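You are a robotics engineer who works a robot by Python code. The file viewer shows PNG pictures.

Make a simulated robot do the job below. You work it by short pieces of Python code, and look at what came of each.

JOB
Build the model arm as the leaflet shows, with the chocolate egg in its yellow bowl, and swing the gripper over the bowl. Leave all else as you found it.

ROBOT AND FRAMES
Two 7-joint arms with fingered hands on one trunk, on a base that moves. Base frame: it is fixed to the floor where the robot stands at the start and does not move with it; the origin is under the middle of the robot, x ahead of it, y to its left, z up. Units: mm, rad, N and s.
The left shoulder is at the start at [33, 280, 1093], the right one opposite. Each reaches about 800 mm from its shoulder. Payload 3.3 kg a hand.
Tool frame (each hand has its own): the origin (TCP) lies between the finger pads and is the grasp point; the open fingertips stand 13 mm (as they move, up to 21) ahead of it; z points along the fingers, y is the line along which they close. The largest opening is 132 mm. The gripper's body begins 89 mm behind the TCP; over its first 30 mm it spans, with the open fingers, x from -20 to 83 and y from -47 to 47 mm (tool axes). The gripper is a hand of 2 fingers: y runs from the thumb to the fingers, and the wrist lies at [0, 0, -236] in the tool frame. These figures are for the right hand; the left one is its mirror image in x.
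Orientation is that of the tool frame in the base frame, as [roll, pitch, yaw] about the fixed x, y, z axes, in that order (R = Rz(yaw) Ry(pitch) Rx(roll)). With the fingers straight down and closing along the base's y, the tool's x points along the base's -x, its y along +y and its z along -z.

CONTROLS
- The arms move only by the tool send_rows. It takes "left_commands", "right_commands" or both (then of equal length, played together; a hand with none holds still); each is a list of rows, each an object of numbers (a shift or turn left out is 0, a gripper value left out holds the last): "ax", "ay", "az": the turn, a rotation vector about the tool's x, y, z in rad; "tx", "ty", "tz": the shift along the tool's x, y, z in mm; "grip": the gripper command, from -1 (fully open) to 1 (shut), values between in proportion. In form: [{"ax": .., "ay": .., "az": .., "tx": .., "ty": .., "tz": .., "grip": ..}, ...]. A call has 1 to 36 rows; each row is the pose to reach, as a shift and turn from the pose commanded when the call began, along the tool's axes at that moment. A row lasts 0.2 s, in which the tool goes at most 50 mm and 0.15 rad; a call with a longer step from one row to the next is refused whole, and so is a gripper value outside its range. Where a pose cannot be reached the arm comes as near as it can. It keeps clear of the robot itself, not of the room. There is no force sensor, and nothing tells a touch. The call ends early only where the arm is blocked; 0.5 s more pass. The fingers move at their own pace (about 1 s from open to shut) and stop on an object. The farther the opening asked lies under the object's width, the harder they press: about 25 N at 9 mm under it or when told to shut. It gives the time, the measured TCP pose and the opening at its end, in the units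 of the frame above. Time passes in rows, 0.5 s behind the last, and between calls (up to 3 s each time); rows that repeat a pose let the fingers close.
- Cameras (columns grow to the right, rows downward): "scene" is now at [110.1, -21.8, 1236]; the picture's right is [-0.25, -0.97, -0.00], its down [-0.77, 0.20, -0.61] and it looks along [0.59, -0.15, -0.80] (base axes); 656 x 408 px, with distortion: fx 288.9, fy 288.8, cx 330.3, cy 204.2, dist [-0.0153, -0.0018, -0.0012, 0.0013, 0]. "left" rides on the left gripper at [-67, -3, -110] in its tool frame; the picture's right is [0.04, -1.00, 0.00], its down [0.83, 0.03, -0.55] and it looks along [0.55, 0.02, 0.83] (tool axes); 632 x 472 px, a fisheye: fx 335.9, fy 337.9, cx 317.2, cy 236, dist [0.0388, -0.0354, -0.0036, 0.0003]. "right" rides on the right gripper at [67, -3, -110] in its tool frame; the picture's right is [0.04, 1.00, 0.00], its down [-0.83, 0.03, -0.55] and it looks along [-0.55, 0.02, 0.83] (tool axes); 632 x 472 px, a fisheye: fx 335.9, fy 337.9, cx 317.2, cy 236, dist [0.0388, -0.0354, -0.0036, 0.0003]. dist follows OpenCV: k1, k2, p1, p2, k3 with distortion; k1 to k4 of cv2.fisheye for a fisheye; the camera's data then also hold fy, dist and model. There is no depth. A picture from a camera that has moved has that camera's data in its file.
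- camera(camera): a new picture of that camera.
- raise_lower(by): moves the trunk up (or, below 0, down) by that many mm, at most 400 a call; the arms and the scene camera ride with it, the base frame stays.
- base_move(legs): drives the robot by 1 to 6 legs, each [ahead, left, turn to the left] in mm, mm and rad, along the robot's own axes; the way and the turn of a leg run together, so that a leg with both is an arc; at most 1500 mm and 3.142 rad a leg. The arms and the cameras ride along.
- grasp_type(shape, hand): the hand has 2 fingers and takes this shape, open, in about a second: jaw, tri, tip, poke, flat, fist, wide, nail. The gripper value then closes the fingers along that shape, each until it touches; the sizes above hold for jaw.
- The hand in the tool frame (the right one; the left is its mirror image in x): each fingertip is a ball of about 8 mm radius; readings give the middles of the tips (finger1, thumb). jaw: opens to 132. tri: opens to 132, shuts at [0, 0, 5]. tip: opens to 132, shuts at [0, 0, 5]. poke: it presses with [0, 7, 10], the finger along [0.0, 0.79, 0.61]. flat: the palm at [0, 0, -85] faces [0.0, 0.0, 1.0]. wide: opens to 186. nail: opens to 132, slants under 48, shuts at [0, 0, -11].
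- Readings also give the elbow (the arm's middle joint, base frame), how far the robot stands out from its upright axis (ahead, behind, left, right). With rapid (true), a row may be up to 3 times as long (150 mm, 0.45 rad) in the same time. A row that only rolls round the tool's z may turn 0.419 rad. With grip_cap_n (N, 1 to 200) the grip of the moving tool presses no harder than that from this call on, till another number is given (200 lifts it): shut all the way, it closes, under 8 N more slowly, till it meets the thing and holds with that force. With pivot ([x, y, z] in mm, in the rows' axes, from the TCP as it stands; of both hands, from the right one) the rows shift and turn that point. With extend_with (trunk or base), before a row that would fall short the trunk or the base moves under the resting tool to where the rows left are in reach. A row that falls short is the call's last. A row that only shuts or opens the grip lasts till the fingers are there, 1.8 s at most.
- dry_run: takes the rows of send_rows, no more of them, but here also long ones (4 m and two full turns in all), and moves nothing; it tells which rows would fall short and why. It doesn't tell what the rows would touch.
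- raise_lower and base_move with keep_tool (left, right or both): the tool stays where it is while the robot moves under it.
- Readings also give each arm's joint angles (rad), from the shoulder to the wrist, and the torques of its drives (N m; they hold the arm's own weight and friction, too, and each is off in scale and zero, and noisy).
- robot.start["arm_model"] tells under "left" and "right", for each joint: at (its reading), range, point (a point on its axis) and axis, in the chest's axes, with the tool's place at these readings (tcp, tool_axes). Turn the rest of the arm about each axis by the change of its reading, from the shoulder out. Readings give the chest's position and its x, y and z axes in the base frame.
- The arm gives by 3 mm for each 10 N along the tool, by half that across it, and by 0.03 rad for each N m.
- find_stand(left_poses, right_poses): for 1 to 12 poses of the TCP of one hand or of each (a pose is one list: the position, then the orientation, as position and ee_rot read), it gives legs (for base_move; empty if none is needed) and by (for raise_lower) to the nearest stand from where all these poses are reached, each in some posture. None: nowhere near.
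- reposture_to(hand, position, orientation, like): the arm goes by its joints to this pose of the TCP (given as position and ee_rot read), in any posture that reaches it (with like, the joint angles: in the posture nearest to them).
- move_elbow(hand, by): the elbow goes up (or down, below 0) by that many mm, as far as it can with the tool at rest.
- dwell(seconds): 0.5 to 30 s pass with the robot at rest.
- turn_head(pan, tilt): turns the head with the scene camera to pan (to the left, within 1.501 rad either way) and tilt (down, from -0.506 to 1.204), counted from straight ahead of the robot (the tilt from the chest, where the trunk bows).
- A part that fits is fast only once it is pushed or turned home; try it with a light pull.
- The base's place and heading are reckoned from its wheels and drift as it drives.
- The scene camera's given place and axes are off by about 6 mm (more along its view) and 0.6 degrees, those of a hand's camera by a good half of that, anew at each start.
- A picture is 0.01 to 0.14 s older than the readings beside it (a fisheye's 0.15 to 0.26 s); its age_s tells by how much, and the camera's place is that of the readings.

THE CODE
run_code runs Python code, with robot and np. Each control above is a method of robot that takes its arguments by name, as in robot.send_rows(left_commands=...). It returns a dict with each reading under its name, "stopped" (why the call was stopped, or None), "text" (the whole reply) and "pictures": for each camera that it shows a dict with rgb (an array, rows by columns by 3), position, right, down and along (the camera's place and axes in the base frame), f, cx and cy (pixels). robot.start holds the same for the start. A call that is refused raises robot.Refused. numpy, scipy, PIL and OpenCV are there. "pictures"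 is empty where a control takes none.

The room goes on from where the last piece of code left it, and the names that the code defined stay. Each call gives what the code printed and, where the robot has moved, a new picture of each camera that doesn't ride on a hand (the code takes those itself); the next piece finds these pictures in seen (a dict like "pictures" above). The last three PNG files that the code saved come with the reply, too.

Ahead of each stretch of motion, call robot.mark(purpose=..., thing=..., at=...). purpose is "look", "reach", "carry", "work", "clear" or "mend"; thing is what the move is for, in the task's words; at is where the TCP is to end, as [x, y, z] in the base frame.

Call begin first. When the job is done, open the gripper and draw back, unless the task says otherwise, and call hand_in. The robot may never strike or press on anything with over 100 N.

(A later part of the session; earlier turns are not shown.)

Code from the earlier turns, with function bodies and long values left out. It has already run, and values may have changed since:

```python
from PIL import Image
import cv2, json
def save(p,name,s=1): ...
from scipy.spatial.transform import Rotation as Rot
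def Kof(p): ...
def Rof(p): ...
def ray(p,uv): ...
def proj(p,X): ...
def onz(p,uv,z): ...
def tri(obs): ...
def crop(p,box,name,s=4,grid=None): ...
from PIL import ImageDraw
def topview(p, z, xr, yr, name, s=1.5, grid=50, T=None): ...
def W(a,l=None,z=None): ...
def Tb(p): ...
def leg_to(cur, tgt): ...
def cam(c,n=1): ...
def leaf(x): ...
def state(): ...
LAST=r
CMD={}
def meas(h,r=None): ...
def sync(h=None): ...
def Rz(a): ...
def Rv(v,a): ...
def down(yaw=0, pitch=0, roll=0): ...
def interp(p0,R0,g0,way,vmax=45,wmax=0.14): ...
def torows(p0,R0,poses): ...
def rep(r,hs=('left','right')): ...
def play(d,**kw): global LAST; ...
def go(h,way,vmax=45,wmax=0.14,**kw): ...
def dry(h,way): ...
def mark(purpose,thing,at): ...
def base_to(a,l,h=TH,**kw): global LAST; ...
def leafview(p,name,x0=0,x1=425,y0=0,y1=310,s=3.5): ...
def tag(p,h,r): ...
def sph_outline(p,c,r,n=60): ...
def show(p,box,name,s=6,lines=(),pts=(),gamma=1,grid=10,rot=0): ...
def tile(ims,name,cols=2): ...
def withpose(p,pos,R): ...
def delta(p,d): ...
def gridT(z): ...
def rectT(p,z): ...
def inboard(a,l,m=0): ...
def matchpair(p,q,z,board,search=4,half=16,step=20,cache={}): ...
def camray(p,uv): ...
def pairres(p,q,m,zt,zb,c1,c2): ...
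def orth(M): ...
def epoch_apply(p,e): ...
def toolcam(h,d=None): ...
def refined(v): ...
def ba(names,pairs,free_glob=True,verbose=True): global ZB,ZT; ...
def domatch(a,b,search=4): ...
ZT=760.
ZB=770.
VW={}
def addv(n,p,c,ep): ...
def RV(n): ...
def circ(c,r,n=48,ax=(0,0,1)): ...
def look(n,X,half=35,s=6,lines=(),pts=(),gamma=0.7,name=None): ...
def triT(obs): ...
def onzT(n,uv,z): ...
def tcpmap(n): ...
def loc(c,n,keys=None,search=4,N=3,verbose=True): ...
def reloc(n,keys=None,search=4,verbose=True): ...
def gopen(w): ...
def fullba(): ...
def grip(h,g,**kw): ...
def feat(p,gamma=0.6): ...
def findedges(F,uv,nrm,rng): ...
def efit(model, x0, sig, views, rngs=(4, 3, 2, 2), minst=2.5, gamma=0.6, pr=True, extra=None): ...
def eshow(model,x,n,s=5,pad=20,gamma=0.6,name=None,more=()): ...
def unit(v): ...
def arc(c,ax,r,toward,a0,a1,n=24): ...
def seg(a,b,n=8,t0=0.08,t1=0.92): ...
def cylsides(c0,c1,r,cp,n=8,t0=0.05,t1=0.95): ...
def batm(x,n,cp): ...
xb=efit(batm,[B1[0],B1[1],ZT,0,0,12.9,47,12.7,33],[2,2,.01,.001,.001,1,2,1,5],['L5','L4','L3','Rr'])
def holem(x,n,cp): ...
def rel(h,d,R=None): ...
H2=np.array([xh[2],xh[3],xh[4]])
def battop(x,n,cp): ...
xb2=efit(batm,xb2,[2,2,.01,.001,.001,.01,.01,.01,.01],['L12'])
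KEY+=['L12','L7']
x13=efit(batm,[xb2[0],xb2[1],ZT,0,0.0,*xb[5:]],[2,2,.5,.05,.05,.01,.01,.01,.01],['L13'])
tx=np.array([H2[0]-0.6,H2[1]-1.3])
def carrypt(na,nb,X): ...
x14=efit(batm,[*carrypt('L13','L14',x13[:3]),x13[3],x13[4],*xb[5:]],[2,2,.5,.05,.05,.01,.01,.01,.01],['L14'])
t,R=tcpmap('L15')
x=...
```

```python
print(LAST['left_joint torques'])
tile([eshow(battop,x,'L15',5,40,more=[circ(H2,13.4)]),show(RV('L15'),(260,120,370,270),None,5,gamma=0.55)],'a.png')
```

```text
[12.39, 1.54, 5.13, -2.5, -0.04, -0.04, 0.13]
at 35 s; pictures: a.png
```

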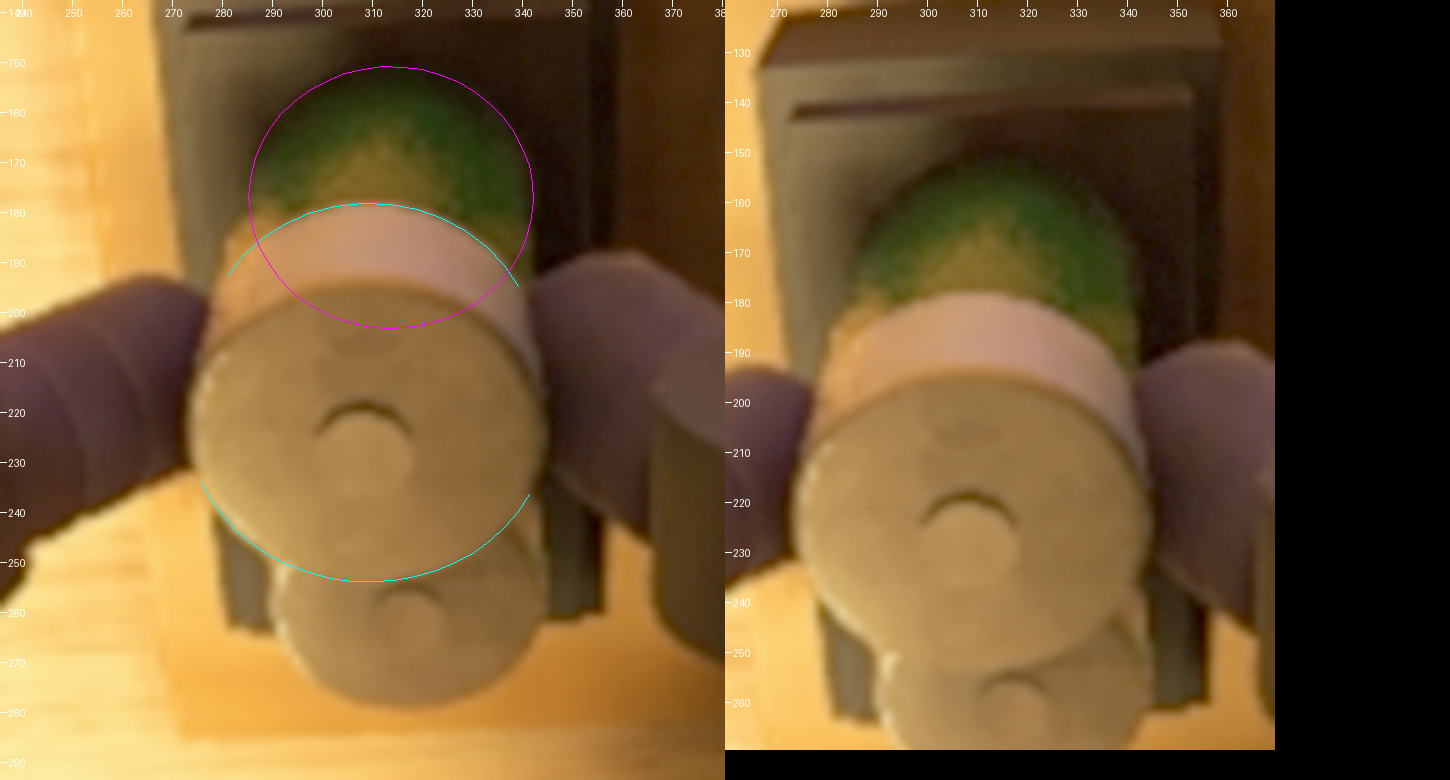

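```python
mark('work','battery',W(187,-300.4,815))
go('left',[rel('left',[0,-0.9,-6])+(1,4),rel('left',[0,-0.9,-16])+(1,6),rel('left',[0,-0.9,-25])+(1,3)]); print(LAST['left_joint torques'])
p=loc('left','L16'); x=efit(battop,[188.6,-299,824,0,0],[.3,.3,2,.01,.01],['L16'])
go('left',[rel('left',[0,0,7])+(1,3)]); print(LAST['left_joint torques'])
p=loc('left','L17'); x=efit(battop,[188.6,-299,825,0,0],[.3,.3,2,.01,.01],['L17'])
tile([show(RV(n),(260,120,370,270),None,4,gamma=0.55) for n in ['L15','L16','L17']],'a.png',3)
```

```text
stopped: None t 36.7
left pos(T) [ 187.7  -298.45  815.  ] err(T) [0.73 2.07 4.  ] roterr [0.006, 0.0, 0.003] open 21.8 q [2.007, 0.016, -1.955, 1.686, -1.159, 0.325, -1.477]
[9.04, 0.16, 3.25, -1.69, 0.45, 0.13, 0.07]
L16 matches {'L3': 17, 'L4': 10, 'Rr': 9, 'L2': 24, 'R2': 10, 'S3': 5, 'S2': 15, 'L12': 7, 'L7': 33} d [0.14 1.41 0.84] [0.0, 0.001, 0.0028]
  tcp map [ 186.67 -299.56  815.27] minus cmd [-0.3   0.97  4.27] rot [0.0027, 0.0013, -0.0015]
fit [188.578, -298.245, 825.348, -0.0, -0.006] +- [0.199, 0.114, 0.325, 0.01, 0.01] rms 0.24 used 34/34
stopped: None t 37.6
left pos(T) [ 186.41 -297.84  818.1 ] err(T) [-0.57  2.69  0.1 ] roterr [0.001, 0.002, -0.001] open 22.0 q [2.012, 0.021, -1.95, 1.691, -1.161, 0.33, -1.477]
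[12.95, 2.17, 5.4, -2.35, -0.04, 0.06, 0.08]
L17 matches {'L3': 21, 'L4': 15, 'Rr': 14, 'L2': 30, 'R2': 10, 'S3': 4, 'S2': 19, 'L12': 6, 'L7': 34} d [-0.53  0.48  0.78] [0.0004, -0.0006, 0.0002]
  tcp map [ 186.86 -299.57  816.35] minus cmd [-0.11  0.96 -1.65] rot [0.0025, 0.0019, -0.0023]
fit [188.664, -298.501, 826.363, -0.001, -0.004] +- [0.2, 0.114, 0.325, 0.01, 0.01] rms 0.24 used 34/34
at 38 s; pictures: scene, a.png
```

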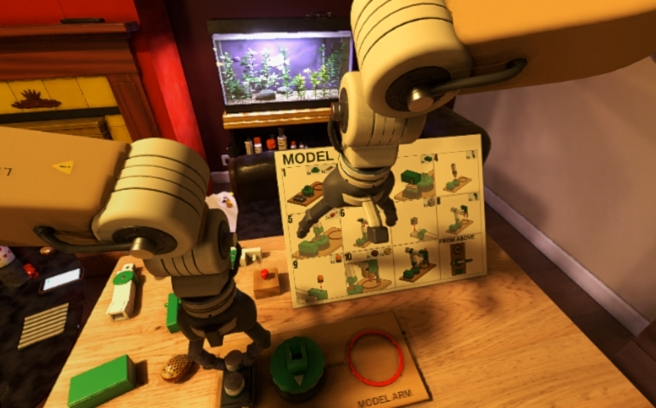

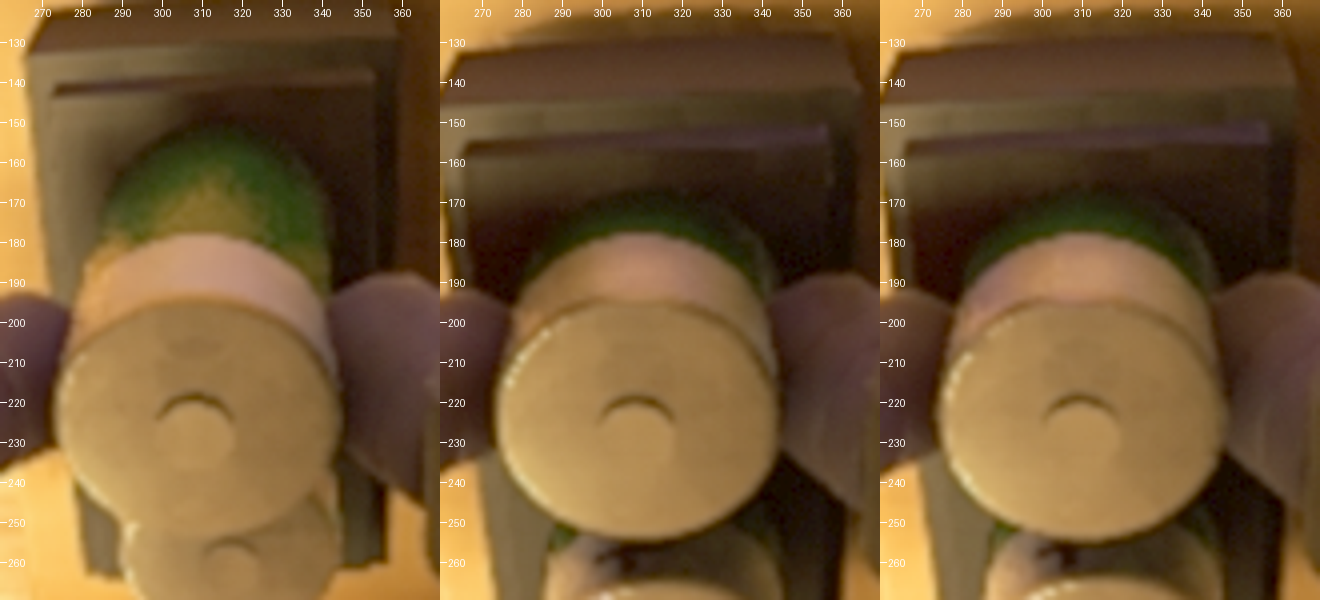

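```python
mark('clear','battery',W(188,-299.5,843))
go('left',[rel('left',[0,0,-1])+(gopen(42),5),rel('left',[0,0,-1])+(gopen(42),5),rel('left',[0,0,-1])+(gopen(42),5),rel('left',[1,0.5,26])+(gopen(42),14)])
p=loc('left','L18')
def battop2(x,n,cp):
    t=x[:3];ax=unit([x[3],x[4],1]);r=12.88;b=t-ax*12.41
    return [arc(t,ax,r,cp-t,60,300,30)]+([arc(b,ax,r,cp-b,-60,60,14)] if x[0]>170 else [])
xa=efit(battop2,[188.6,-298.8,824,0,0],[.2,.3,3,.005,.005],['L18'])
xc=efit(battop2,[155.6,-299,824,0,0],[.2,.3,3,.005,.005],['L18'])
show(p,(240,110,390,290),'a.png',6,[proj(p,W(c)) for x in(xa,xc) for c in battop2(x,'',Tb(p['position']))],gamma=0.55);
```

```text
stopped: None t 39.1
left pos(T) [ 188.18 -298.15  842.8 ] err(T) [ 0.21  1.87 -1.2 ] roterr [-0.002, 0.002, 0.001] open 41.8 q [2.066, 0.033, -1.918, 1.689, -1.19, 0.387, -1.485]
L18 matches {'L3': 24, 'L4': 11, 'Rr': 14, 'L2': 25, 'R2': 8, 'S3': 8, 'S2': 17, 'L12': 9, 'L7': 37} d [1.58 0.99 0.71] [0.0025, 0.0, 0.001]
  tcp map [ 188.15 -299.55  842.58] minus cmd [ 0.17  0.47 -1.42] rot [0.0006, 0.0003, -0.0026]
fit [188.673, -299.121, 824.788, -0.001, -0.001] +- [0.165, 0.088, 0.362, 0.005, 0.005] rms 0.35 used 43/44
fit [155.655, -299.041, 822.423, 0.0, 0.001] +- [0.196, 0.123, 0.309, 0.005, 0.005] rms 0.61 used 28/30
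at 39 s; pictures: scene, a.png
```

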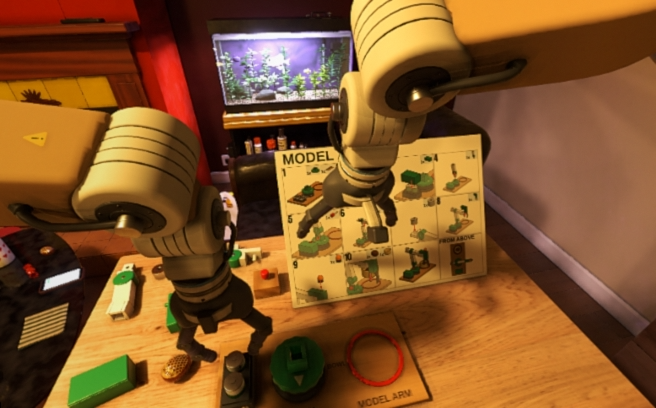

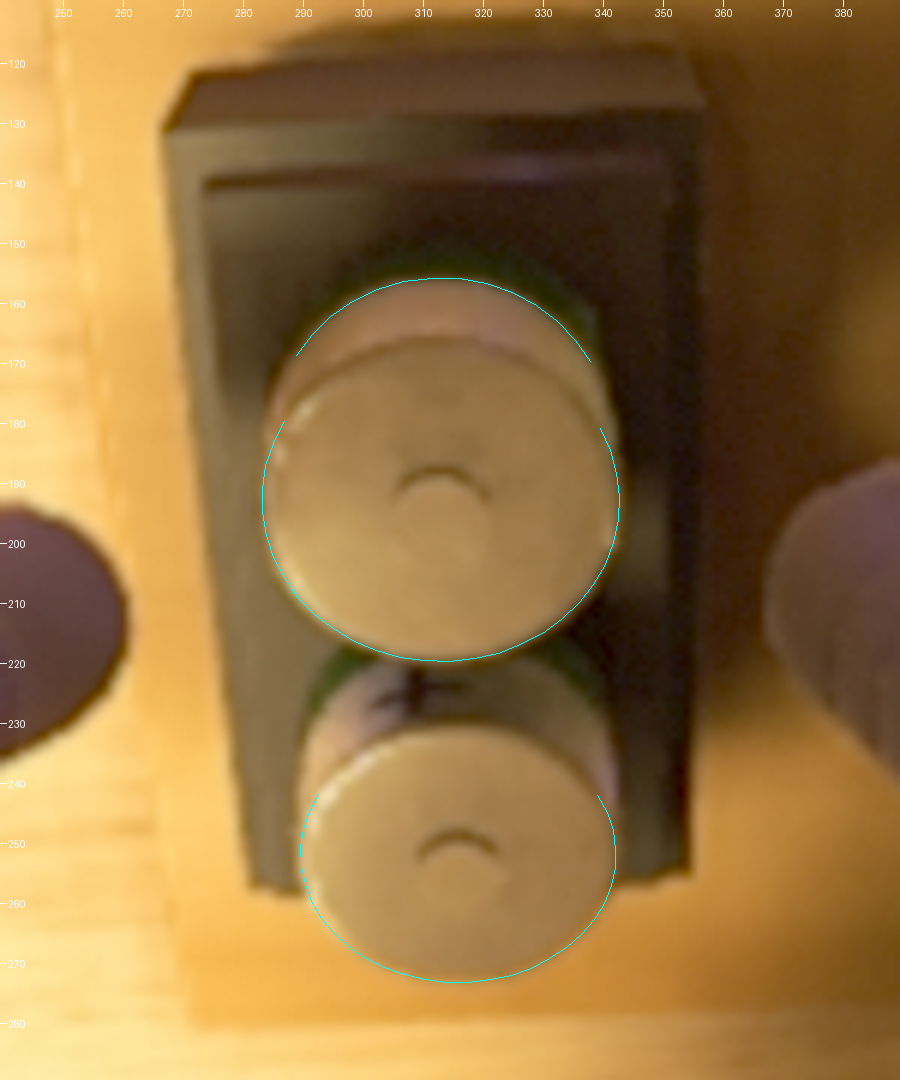

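```python
mark('work','battery',W(188,-299.5,834))
g=gopen(2)
go('left',[rel('left',[0,0.3,1])+(g,5),rel('left',[0,0.3,1])+(g,5),rel('left',[0,0.3,0])+(g,5),rel('left',[0,0.3,-6])+(g,4),rel('left',[0,0.3,-15])+(g,2.5)]); print(LAST['left_joint torques'])
p=loc('left','L19'); show(p,(240,110,390,290),'a.png',5,gamma=0.55);
```

```text
stopped: None t 41.3
left pos(T) [ 189.46 -301.02  834.9 ] err(T) [ 1.49 -1.3   5.9 ] roterr [-0.005, 0.001, -0.001] open 3.1 q [2.046, 0.028, -1.929, 1.681, -1.18, 0.368, -1.489]
[6.83, 1.14, 1.06, -1.4, -0.2, -0.37, 0.08]
L19 matches {'L3': 21, 'L4': 14, 'Rr': 13, 'L2': 31, 'R2': 12, 'S3': 5, 'S2': 22, 'L12': 8, 'L7': 41} d [-0.93 -0.07 -0.38] [0.0018, -0.0023, -0.0009]
  tcp map [ 188.41 -300.12  834.87] minus cmd [ 0.44 -0.39  5.87] rot [-0.0014, -0.0001, -0.0019]
at 41 s; pictures: scene, a.png
```

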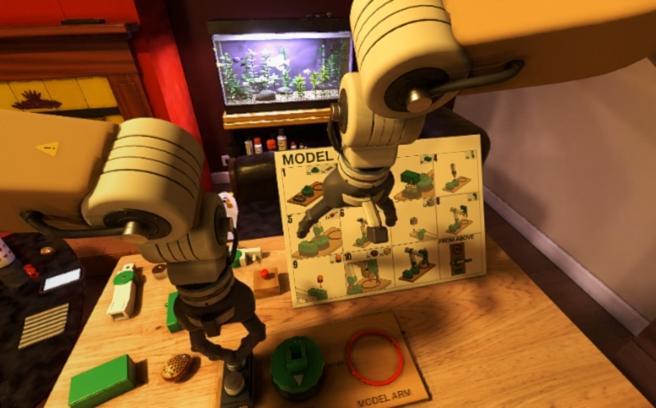

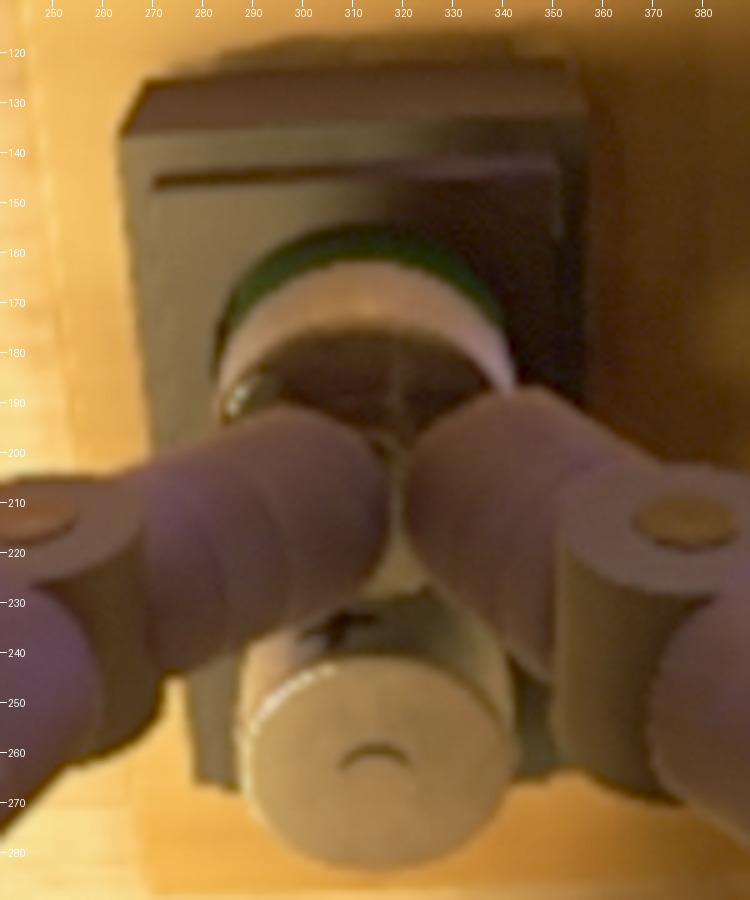

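```python
def band(x,n,cp):
    t=x[:3];r=12.88;b=t-np.array([0,0,12.41])
    return [arc(b,[0,0,1],r,cp-b,-60,60,20)]
for n in ['L18','L19']:
    xa=efit(band,[188.6,-298.9,824],[.05,.3,3],[n])
    xc=efit(battop2,[155.6,-299,823,0,0],[.05,.3,3,.001,.001],[n])
for n in ['L9','L10','L11']: efit(band,[155.6,-299,823],[.05,.3,3],[n])
for n in ['L16','L17']: efit(band,[188.6,-298.9,824],[.05,.3,3],[n])
```

```text
fit [188.6, -298.982, 824.373] +- [0.05, 0.14, 0.338] rms 0.21 used 20/20
fit [155.603, -299.089, 822.323, 0.0, 0.0] +- [0.05, 0.124, 0.204, 0.001, 0.001] rms 0.66 used 28/30
fit [188.6, -299.384, 823.676] +- [0.05, 0.142, 0.32] rms 0.36 used 20/20
fit [155.602, -299.159, 822.486, 0.0, 0.0] +- [0.05, 0.123, 0.187, 0.001, 0.001] rms 0.64 used 28/30
fit [155.602, -299.121, 821.673] +- [0.05, 0.132, 0.256] rms 0.26 used 20/20
fit [155.603, -299.177, 820.847] +- [0.05, 0.14, 0.261] rms 0.34 used 20/20
fit [155.603, -298.501, 822.105] +- [0.05, 0.139, 0.267] rms 0.40 used 20/20
fit [188.6, -298.256, 825.466] +- [0.05, 0.135, 0.249] rms 0.37 used 20/20
fit [188.6, -298.424, 826.107] +- [0.05, 0.127, 0.248] rms 0.26 used 20/20
at 41 s; pictures: none, as the robot has not moved
```

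```python
go('left',[rel('left',[0,0,-3.5])+(g,2)]); print(LAST['left_joint torques'])
p=loc('left','L20')
for n in ['L20']:
    xa=efit(band,[188.6,-298.9,824],[.05,.3,3],[n])
    xc=efit(battop2,[155.6,-299,823,0,0],[.05,.3,3,.001,.001],[n])
tile([show(RV(n),(240,110,390,290),None,4,gamma=0.55) for n in ['L19','L20']],'a.png')
```

```text
stopped: None t 42.1
left pos(T) [ 189.22 -300.76  834.7 ] err(T) [ 1.24 -1.03  9.2 ] roterr [-0.007, 0.001, 0.001] open 4.3 q [2.042, 0.03, -1.929, 1.681, -1.178, 0.365, -1.489]
[5.07, -0.68, -0.18, -0.66, -0.09, -0.32, 0.12]
L20 matches {'L3': 27, 'L4': 16, 'Rr': 16, 'L2': 33, 'R2': 12, 'S3': 8, 'S2': 26, 'L12': 8, 'L7': 42} d [ 1.5   0.47 -0.74] [-0.0016, -0.0017, -0.0001]
  tcp map [ 188.62 -300.78  834.32] minus cmd [ 0.65 -1.06  8.82] rot [-0.0047, -0.0008, -0.0016]
fit [188.601, -299.374, 823.429] +- [0.05, 0.15, 0.321] rms 0.36 used 20/20
fit [155.602, -299.134, 822.602, 0.0, 0.0] +- [0.05, 0.125, 0.192, 0.001, 0.001] rms 0.67 used 27/30
at 42 s; pictures: scene, a.png
```

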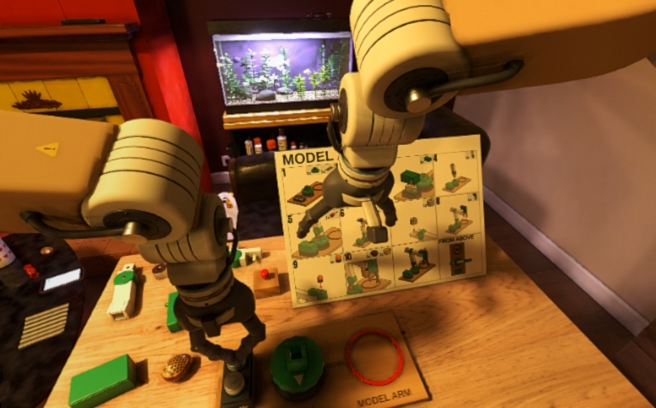

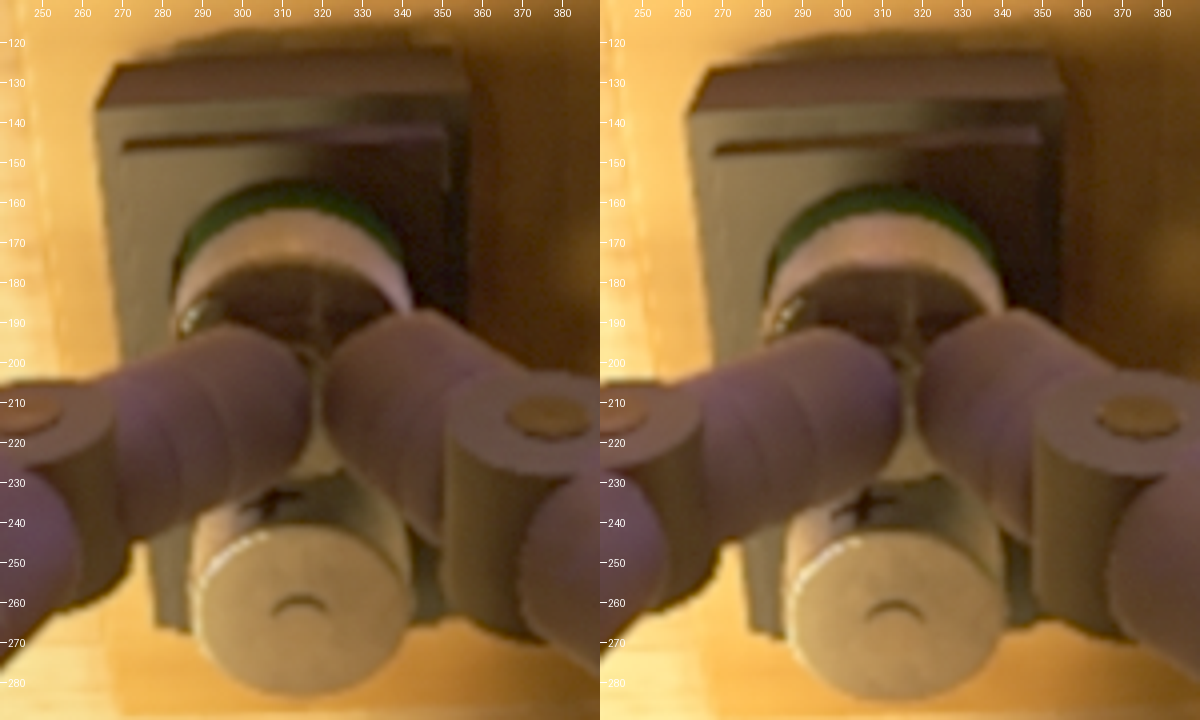

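```python
print([onzT('L12',np.array(u)/2,792) for u in [(533,541),(757,466),(790,568),(585,627)]])
print([onzT('L12',np.array(u)/2,ZT) for u in [(541,485),(746,419)]])
print(triT([('L12',(757/2,466/2)),('L3',(163/2,125/2))]),triT([('L12',(790/2,568/2)),('L3',(193/2,192/2))]),triT([('L12',(585/2,627/2)),('L3',(111/2,262/2))]))
def boxedges(c,R,half,cp,which=None,n=8):
    # visible edges of a box
    out=[]
    cpl=(cp-c)@R
    for k in range(3):
        i,j=[m for m in range(3) if m!=k]
        for si in(-1,1):
            for sj in(-1,1):
                if si*cpl[i]>half[i] or sj*cpl[j]>half[j]:
                    a=np.zeros(3);a[i]=si*half[i];a[j]=sj*half[j];b=a.copy();a[k]=-half[k];b[k]=half[k]
                    if which is None or which(k,a): out.append(seg(c+R@a,c+R@b,n))
    return out
def covm(x,n,cp): return boxedges(np.array([x[0],x[1],ZT+x[5]/2]),Rz(x[2]),np.array(x[3:6])/2,cp)
xcv=efit(covm,[214,-88,-1.2,80,44,30],[4,4,.1,5,5,5],['L12','L3','Rr','S2'],rngs=(8,6,4,2,2))
tile([eshow(covm,xcv,n,None) for n in ['L12','L3','Rr','S2']],'a.png')
def holdm(x,n,cp):
    R=Rz(x[2]);c=np.array([x[0],x[1],0])
    o=boxedges(c+[0,0,(ZB+x[5])/2],R,np.array([x[3],x[4],x[5]-ZB])/2,cp,lambda k,a:k<2 and a[2]>0)
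    o+=boxedges(c+[0,0,(803.7+x[5])/2],R,np.array([x[6],x[7],803.7-x[5]])/2,cp,lambda k,a:k<2 and a[2]>0)
    return o
xho=efit(holdm,[172.1,-298.9,0,79,44,800,72,38],[.5,.5,.02,5,5,3,5,5],['L7','L3','L4','L18','L14','S2'],rngs=(4,3,2,2),minst=1.5)
tile([eshow(holdm,xho,n,None,gamma=.5) for n in ['L7','L3','L18','S2']],'b.png')
```

```text
[array([215.83, -50.3 , 792.  ]), array([ 241.95, -121.5 ,  792.  ]), array([ 200.27, -135.83,  792.  ]), array([175.28, -63.94, 792.  ])]
[array([217.1, -49.7, 761.7]), array([ 241.32, -122.52,  761.7 ])]
(array([ 241.99, -121.07,  792.88]), [0.9, 0.6]) (array([ 203.74, -134.66,  796.  ]), [0.2, 0.1]) (array([178.65, -64.56, 794.86]), [0.4, 0.3])
Traceback (most recent call last):
  File "code34", line 18, in <module>
    xcv=efit(covm,[214,-88,-1.2,80,44,30],[4,4,.1,5,5,5],['L12','L3','Rr','S2'],rngs=(8,6,4,2,2))
ValueError: operands could not be broadcast together with shapes (56,2) (72,2)
at 42 s; pictures: none, as the robot has not moved
```

```python
def boxm(fn,x0,which=None,n=8,t0=0.08,t1=0.92):
    # fn(x)-> list of (c,R,half); visibility frozen at x0
    def model(x,nm,cp):
        out=[]
        for bi,((c,R,half),(c0,R0,h0)) in enumerate(zip(fn(x),fn(np.array(x0,float)))):
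            cpl=(cp-c0)@R0
            for k in range(3):
                i,j=[m for m in range(3) if m!=k]
                for si in(-1,1):
                    for sj in(-1,1):
                        if si*cpl[i]>h0[i] or sj*cpl[j]>h0[j]:
                            s=np.zeros(3);s[i]=si;s[j]=sj
                            if which is not None and not which(bi,k,s,nm): continue
                            a=s*half;b=a.copy();a[k]=-half[k];b[k]=half[k]
                            out.append(seg(c+R@a,c+R@b,n,t0,t1))
        return out
    return model
cvf=lambda x:[(np.array([x[0],x[1],ZT+x[5]/2]),Rz(x[2]),np.array(x[3:6])/2)]
x0=[209.5,-92.7,-1.225,76,42,32]
covm=boxm(cvf,x0)
xcv=efit(covm,x0,[4,4,.1,5,5,5],['L12','L3','Rr','S2'],rngs=(4,3,2,2))
tile([eshow(covm,xcv,n,None) for n in ['L12','L3','Rr','S2']],'a.png')
hf=lambda x:[(np.array([x[0],x[1],(ZB+x[5])/2]),Rz(x[2]),np.array([x[3],x[4],x[5]-ZB])/2),(np.array([x[0],x[1],(803.7+x[5])/2]),Rz(x[2]),np.array([x[6],x[7],803.7-x[5]])/2)]
x0=[172.1,-298.9,0,77,43,800,70,37]
holdm=boxm(hf,x0,lambda b,k,s,n:k<2 and s[2]>0)
xho=efit(holdm,x0,[.5,.5,.02,5,5,3,5,5],['L7','L3','L4','L18','L14','S2'],rngs=(3,3,2,2),minst=1.5)
tile([eshow(holdm,xho,n,None,gamma=.5) for n in ['L7','L3','L18','S2']],'b.png')
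```

```text
fit [210.416, -92.783, -1.24, 75.522, 43.006, 33.048] +- [0.094, 0.081, 0.003, 0.164, 0.181, 0.152] rms 0.51 used 280/288
fit [171.94, -298.939, 0.005, 75.806, 43.525, 797.614, 68.504, 37.237] +- [0.072, 0.058, 0.002, 0.171, 0.143, 0.268, 0.174, 0.217] rms 0.64 used 288/384
at 42 s; pictures: a.png, b.png
```

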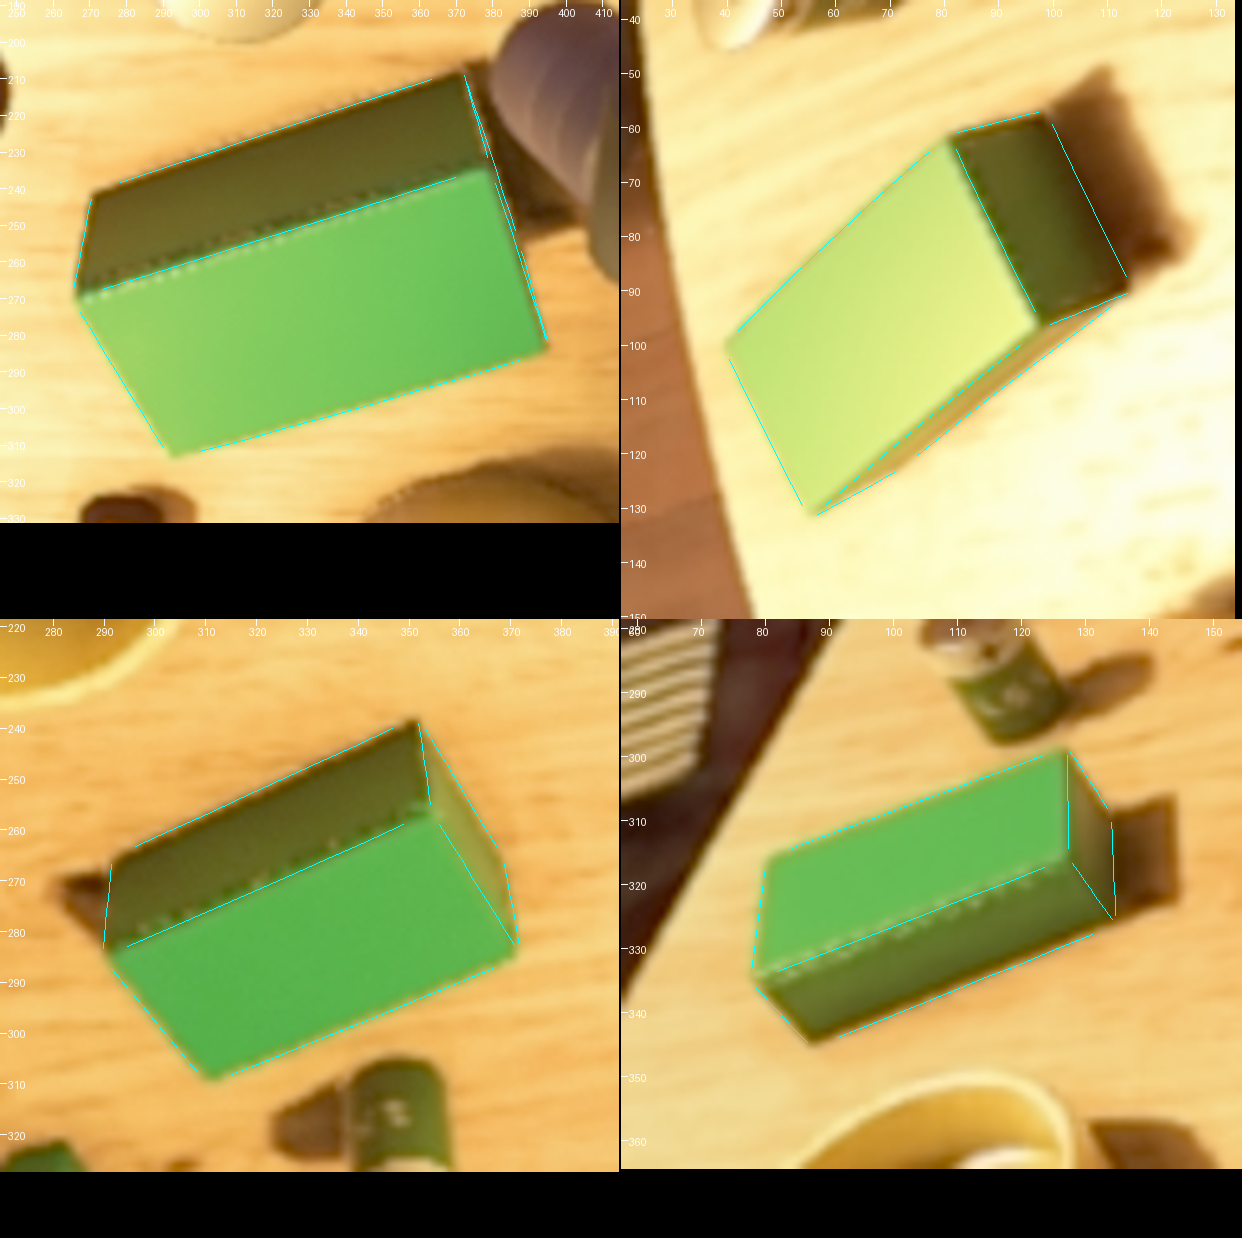

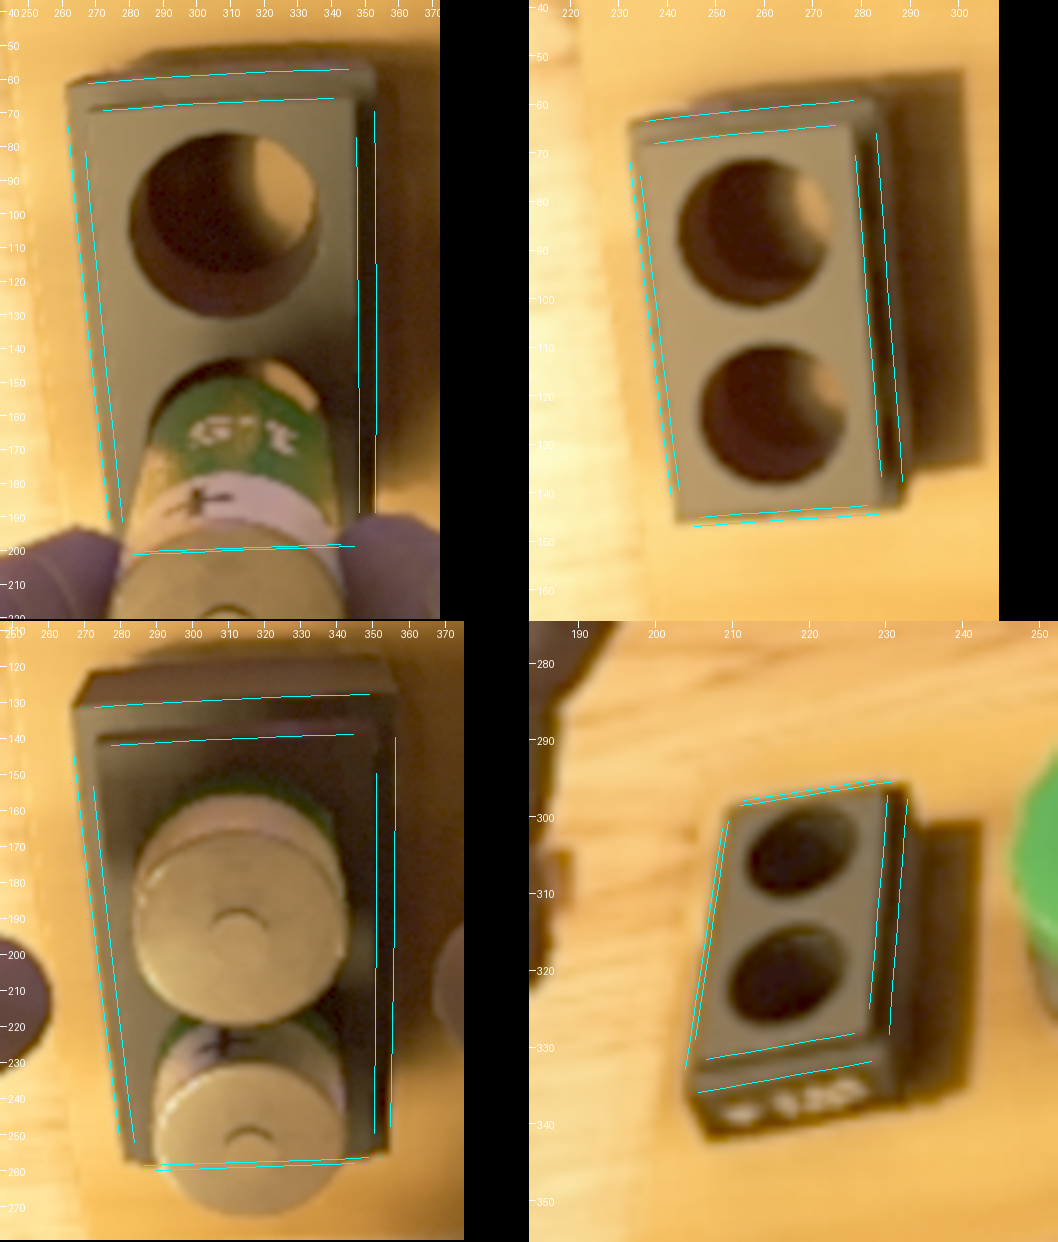

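```python
c=xcv[:2]
for yw in [xcv[2],xcv[2]+np.pi]:
    dry('left',[(W(190,-280,875),down(yw*0.15)),(W(200,-180,880),down(yw*0.6)),(W(*c,840),down(yw)),(W(*c,786),down(yw))])
```

```text
left hand would fall short: row 3, 4 (row 3: joint 3, 7 at its end (1 is at the shoulder); short by 5.0 mm and 0.017 rad; another posture of the arm reaches the last pose; with extend_with the robot looks for a place from which the rows are in reach)
left fingertips at the last pose, as now bent (base frame): [[525.0, -306.0, 782.0], [511.0, -314.0, 780.0]]
every row is in reach
left fingertips at the last pose, as now bent (base frame): [[513.0, -313.0, 782.0], [526.0, -305.0, 780.0]]
at 42 s; pictures: scene
```

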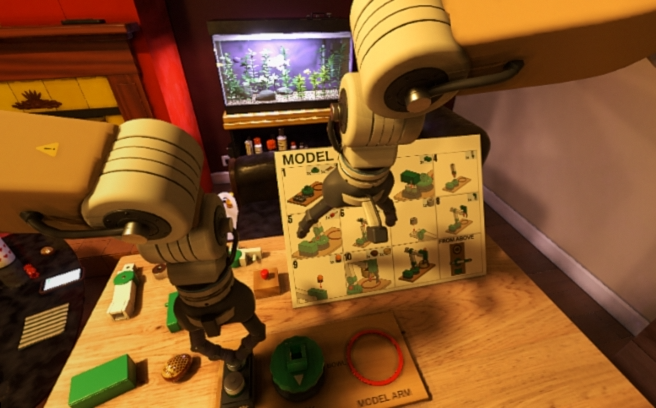

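```python
yw=xcv[2]+np.pi
mark('reach','battery cover',W(*c,786))
go('left',[(W(189,-298,852),down(0),gopen(10),14),(W(192,-270,878),down(yw*0.16),gopen(30),30),(W(203,-150,878),down(yw*0.72),gopen(68)),(W(*c,838),down(yw),gopen(68))])
p=loc('left','L21'); save(p,'a.png',2)
covm=boxm(cvf,xcv)
xcv=efit(covm,xcv,[2,2,.1,.2,.2,.2],['L21'])
```

```text
stopped: None t 46.6
left pos(T) [211.16 -91.24 837.4 ] err(T) [ 0.74  1.54 -0.6 ] roterr [-0.003, 0.004, -0.003] open 67.2 q [2.122, 0.625, -2.096, 1.888, -1.232, 0.3, -0.03]
L21 matches {'L3': 6, 'L4': 3, 'Rr': 42, 'L2': 4, 'R2': 5, 'S3': 31, 'S2': 5, 'RB': 18, 'L12': 16, 'L7': 4} d [ 0.61 -0.91  0.74] [0.0004, -0.0006, -0.0013]
  tcp map [211.43 -91.75 836.19] minus cmd [ 1.01  1.04 -1.81] rot [-0.0025, 0.0027, -0.0029]
fit [210.643, -92.841, -1.243, 75.414, 43.174, 33.068] +- [0.096, 0.115, 0.004, 0.158, 0.141, 0.182] rms 0.36 used 56/56
at 47 s; pictures: scene, a.png
```

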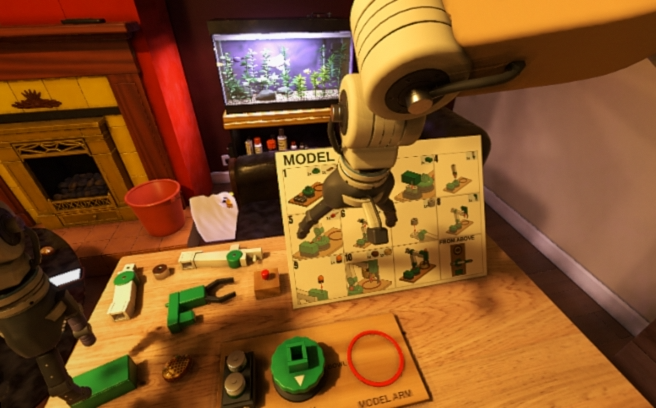

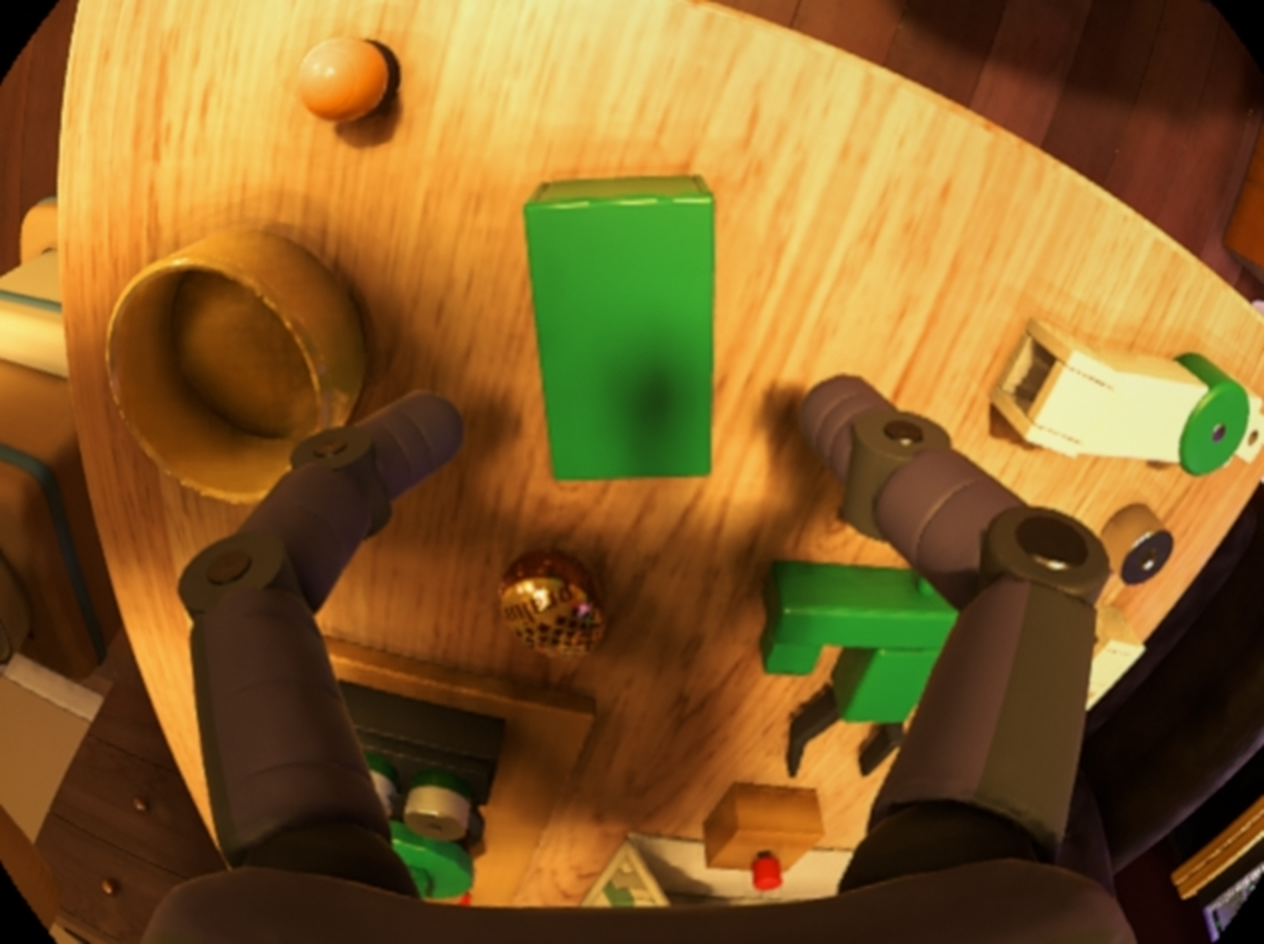

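```python
KEY+=['L21']
xa=efit(battop2,[188.6,-298.9,823,0,0],[.4,.3,3,.001,.001],['L21'],rngs=(2,2))
yw=xcv[2]+np.pi+0.002
go('left',[(W(210.9,-93.4,800),down(yw),gopen(64),20),(W(210.9,-93.4,786.5),down(yw),gopen(62),12)])
grip('left',1.0)
p=loc('left','L22')
def rv3(v): return Rot.from_rotvec(v).as_matrix()
cvh=np.array([75.5,43.1,33.05])/2
cvf6=lambda x:[(x[:3]+rv3([x[4],x[5],0])@[0,0,cvh[2]],rv3([x[4],x[5],0])@Rz(x[3]),cvh)]
x0=[210.6,-92.8,ZT,xcv[2],0,0]; m=boxm(cvf6,x0)
x22=efit(m,x0,[2,2,.7,.05,.03,.03],['L22'],rngs=(6,4,2,2))
eshow(m,x22,'L22',4,30,name='a.png');
```

```text
fit [188.52, -298.854, 823.795, 0.0, 0.0] +- [0.192, 0.298, 0.213, 0.001, 0.001] rms 0.36 used 42/44
stopped: None t 47.7
left pos(T) [211.37 -92.52 785.6 ] err(T) [ 0.47  0.88 -0.9 ] roterr [-0.001, 0.004, -0.002] open 61.2 q [2.007, 0.606, -2.15, 1.868, -1.14, 0.188, -0.026]
stopped: None t 49.3
left pos(T) [211.33 -92.72 786.1 ] err(T) [ 0.43  0.68 -0.4 ] roterr [-0.003, 0.004, -0.002] open 38.8 q [2.009, 0.607, -2.15, 1.871, -1.14, 0.188, -0.026]
L22 matches {'L3': 14, 'L4': 12, 'Rr': 41, 'L2': 9, 'R2': 4, 'S3': 25, 'S2': 7, 'RB': 21, 'L12': 13, 'L7': 7, 'L21': 52} d [-0.4   1.02  1.7 ] [0.0005, 0.0012, 0.0012]
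  tcp map [210.58 -94.74 785.32] minus cmd [-0.32 -1.34 -1.18] rot [-0.0016, 0.0011, -0.0016]
fit [209.818, -93.0, 762.554, -1.238, 0.011, -0.002] +- [0.197, 0.134, 0.194, 0.004, 0.004, 0.007] rms 0.33 used 55/56
at 49 s; pictures: scene, a.png
```

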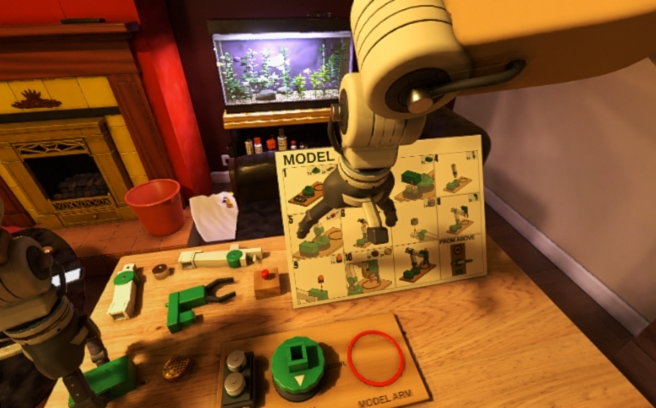

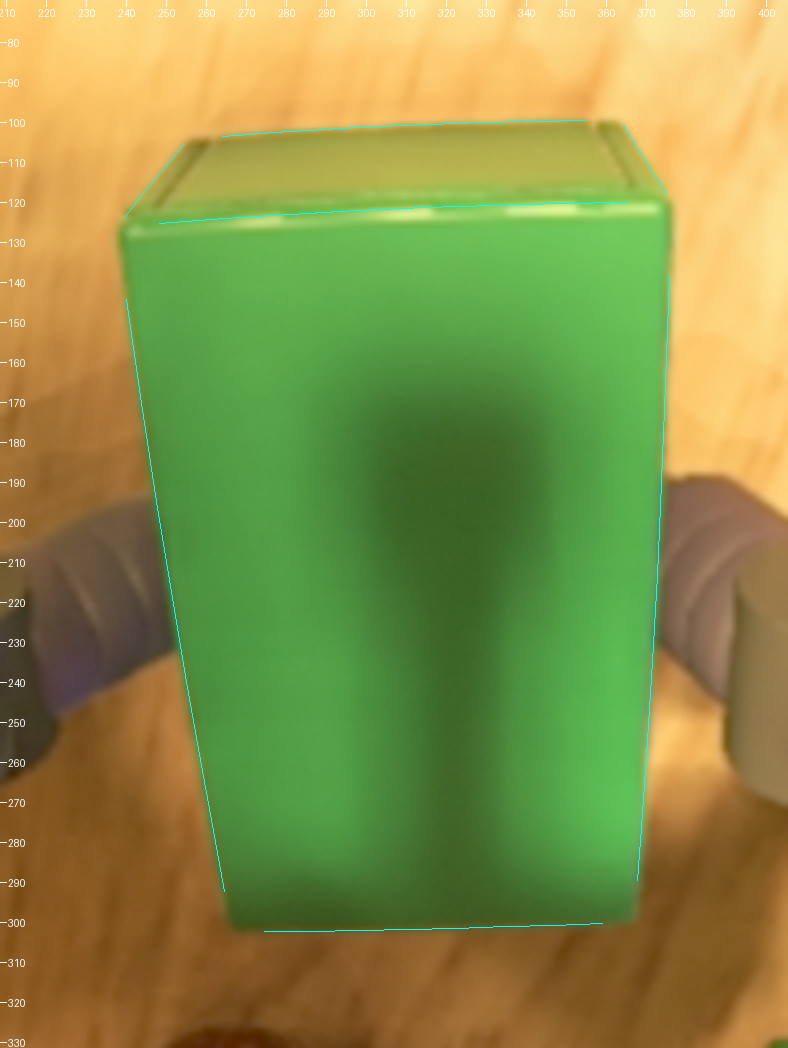

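```python
def fingerplane(n,name=None,s=3):
    v=VW[n];tc=toolcam(v['cam']);tc['rgb']=v['p']['rgb']
    ys=100-(np.arange(200*s)+.5)/s; zs=-100+(np.arange(130*s)+.5)/s
    Y,Z=np.meshgrid(ys,zs);uv=proj(tc,np.c_[np.zeros(Y.size),Y.ravel(),Z.ravel()]).reshape(Y.shape+(2,)).astype(np.float32)
    im=Image.fromarray((255*(cv2.remap(tc['rgb'],uv[...,0],uv[...,1],cv2.INTER_CUBIC)/255.)**.6).astype(np.uint8));d=ImageDraw.Draw(im)
    for y in range(-80,81,20):
        d.text(((100-y)*s-6,0),str(y),fill=(0,255,255))
        for z in range(-80,21,20):
            d.text((0,(z+100)*s-5),str(z),fill=(0,255,255)); d.ellipse([(100-y)*s-1,(z+100)*s-1,(100-y)*s+1,(z+100)*s+1],fill=(0,255,255))
    return im
tile([fingerplane(n) for n in ['L3','L21','L5','L7','L22','L20']],'a.png')
tile([look(n,(172,-392,825),h,560/2/h,gamma=.5) for n,h in [('L7',85),('L3',60),('L14',85),('S3',42),('R2',45),('L4',60)]],'b.png')
```

```text
at 49 s; pictures: a.png, b.png
```

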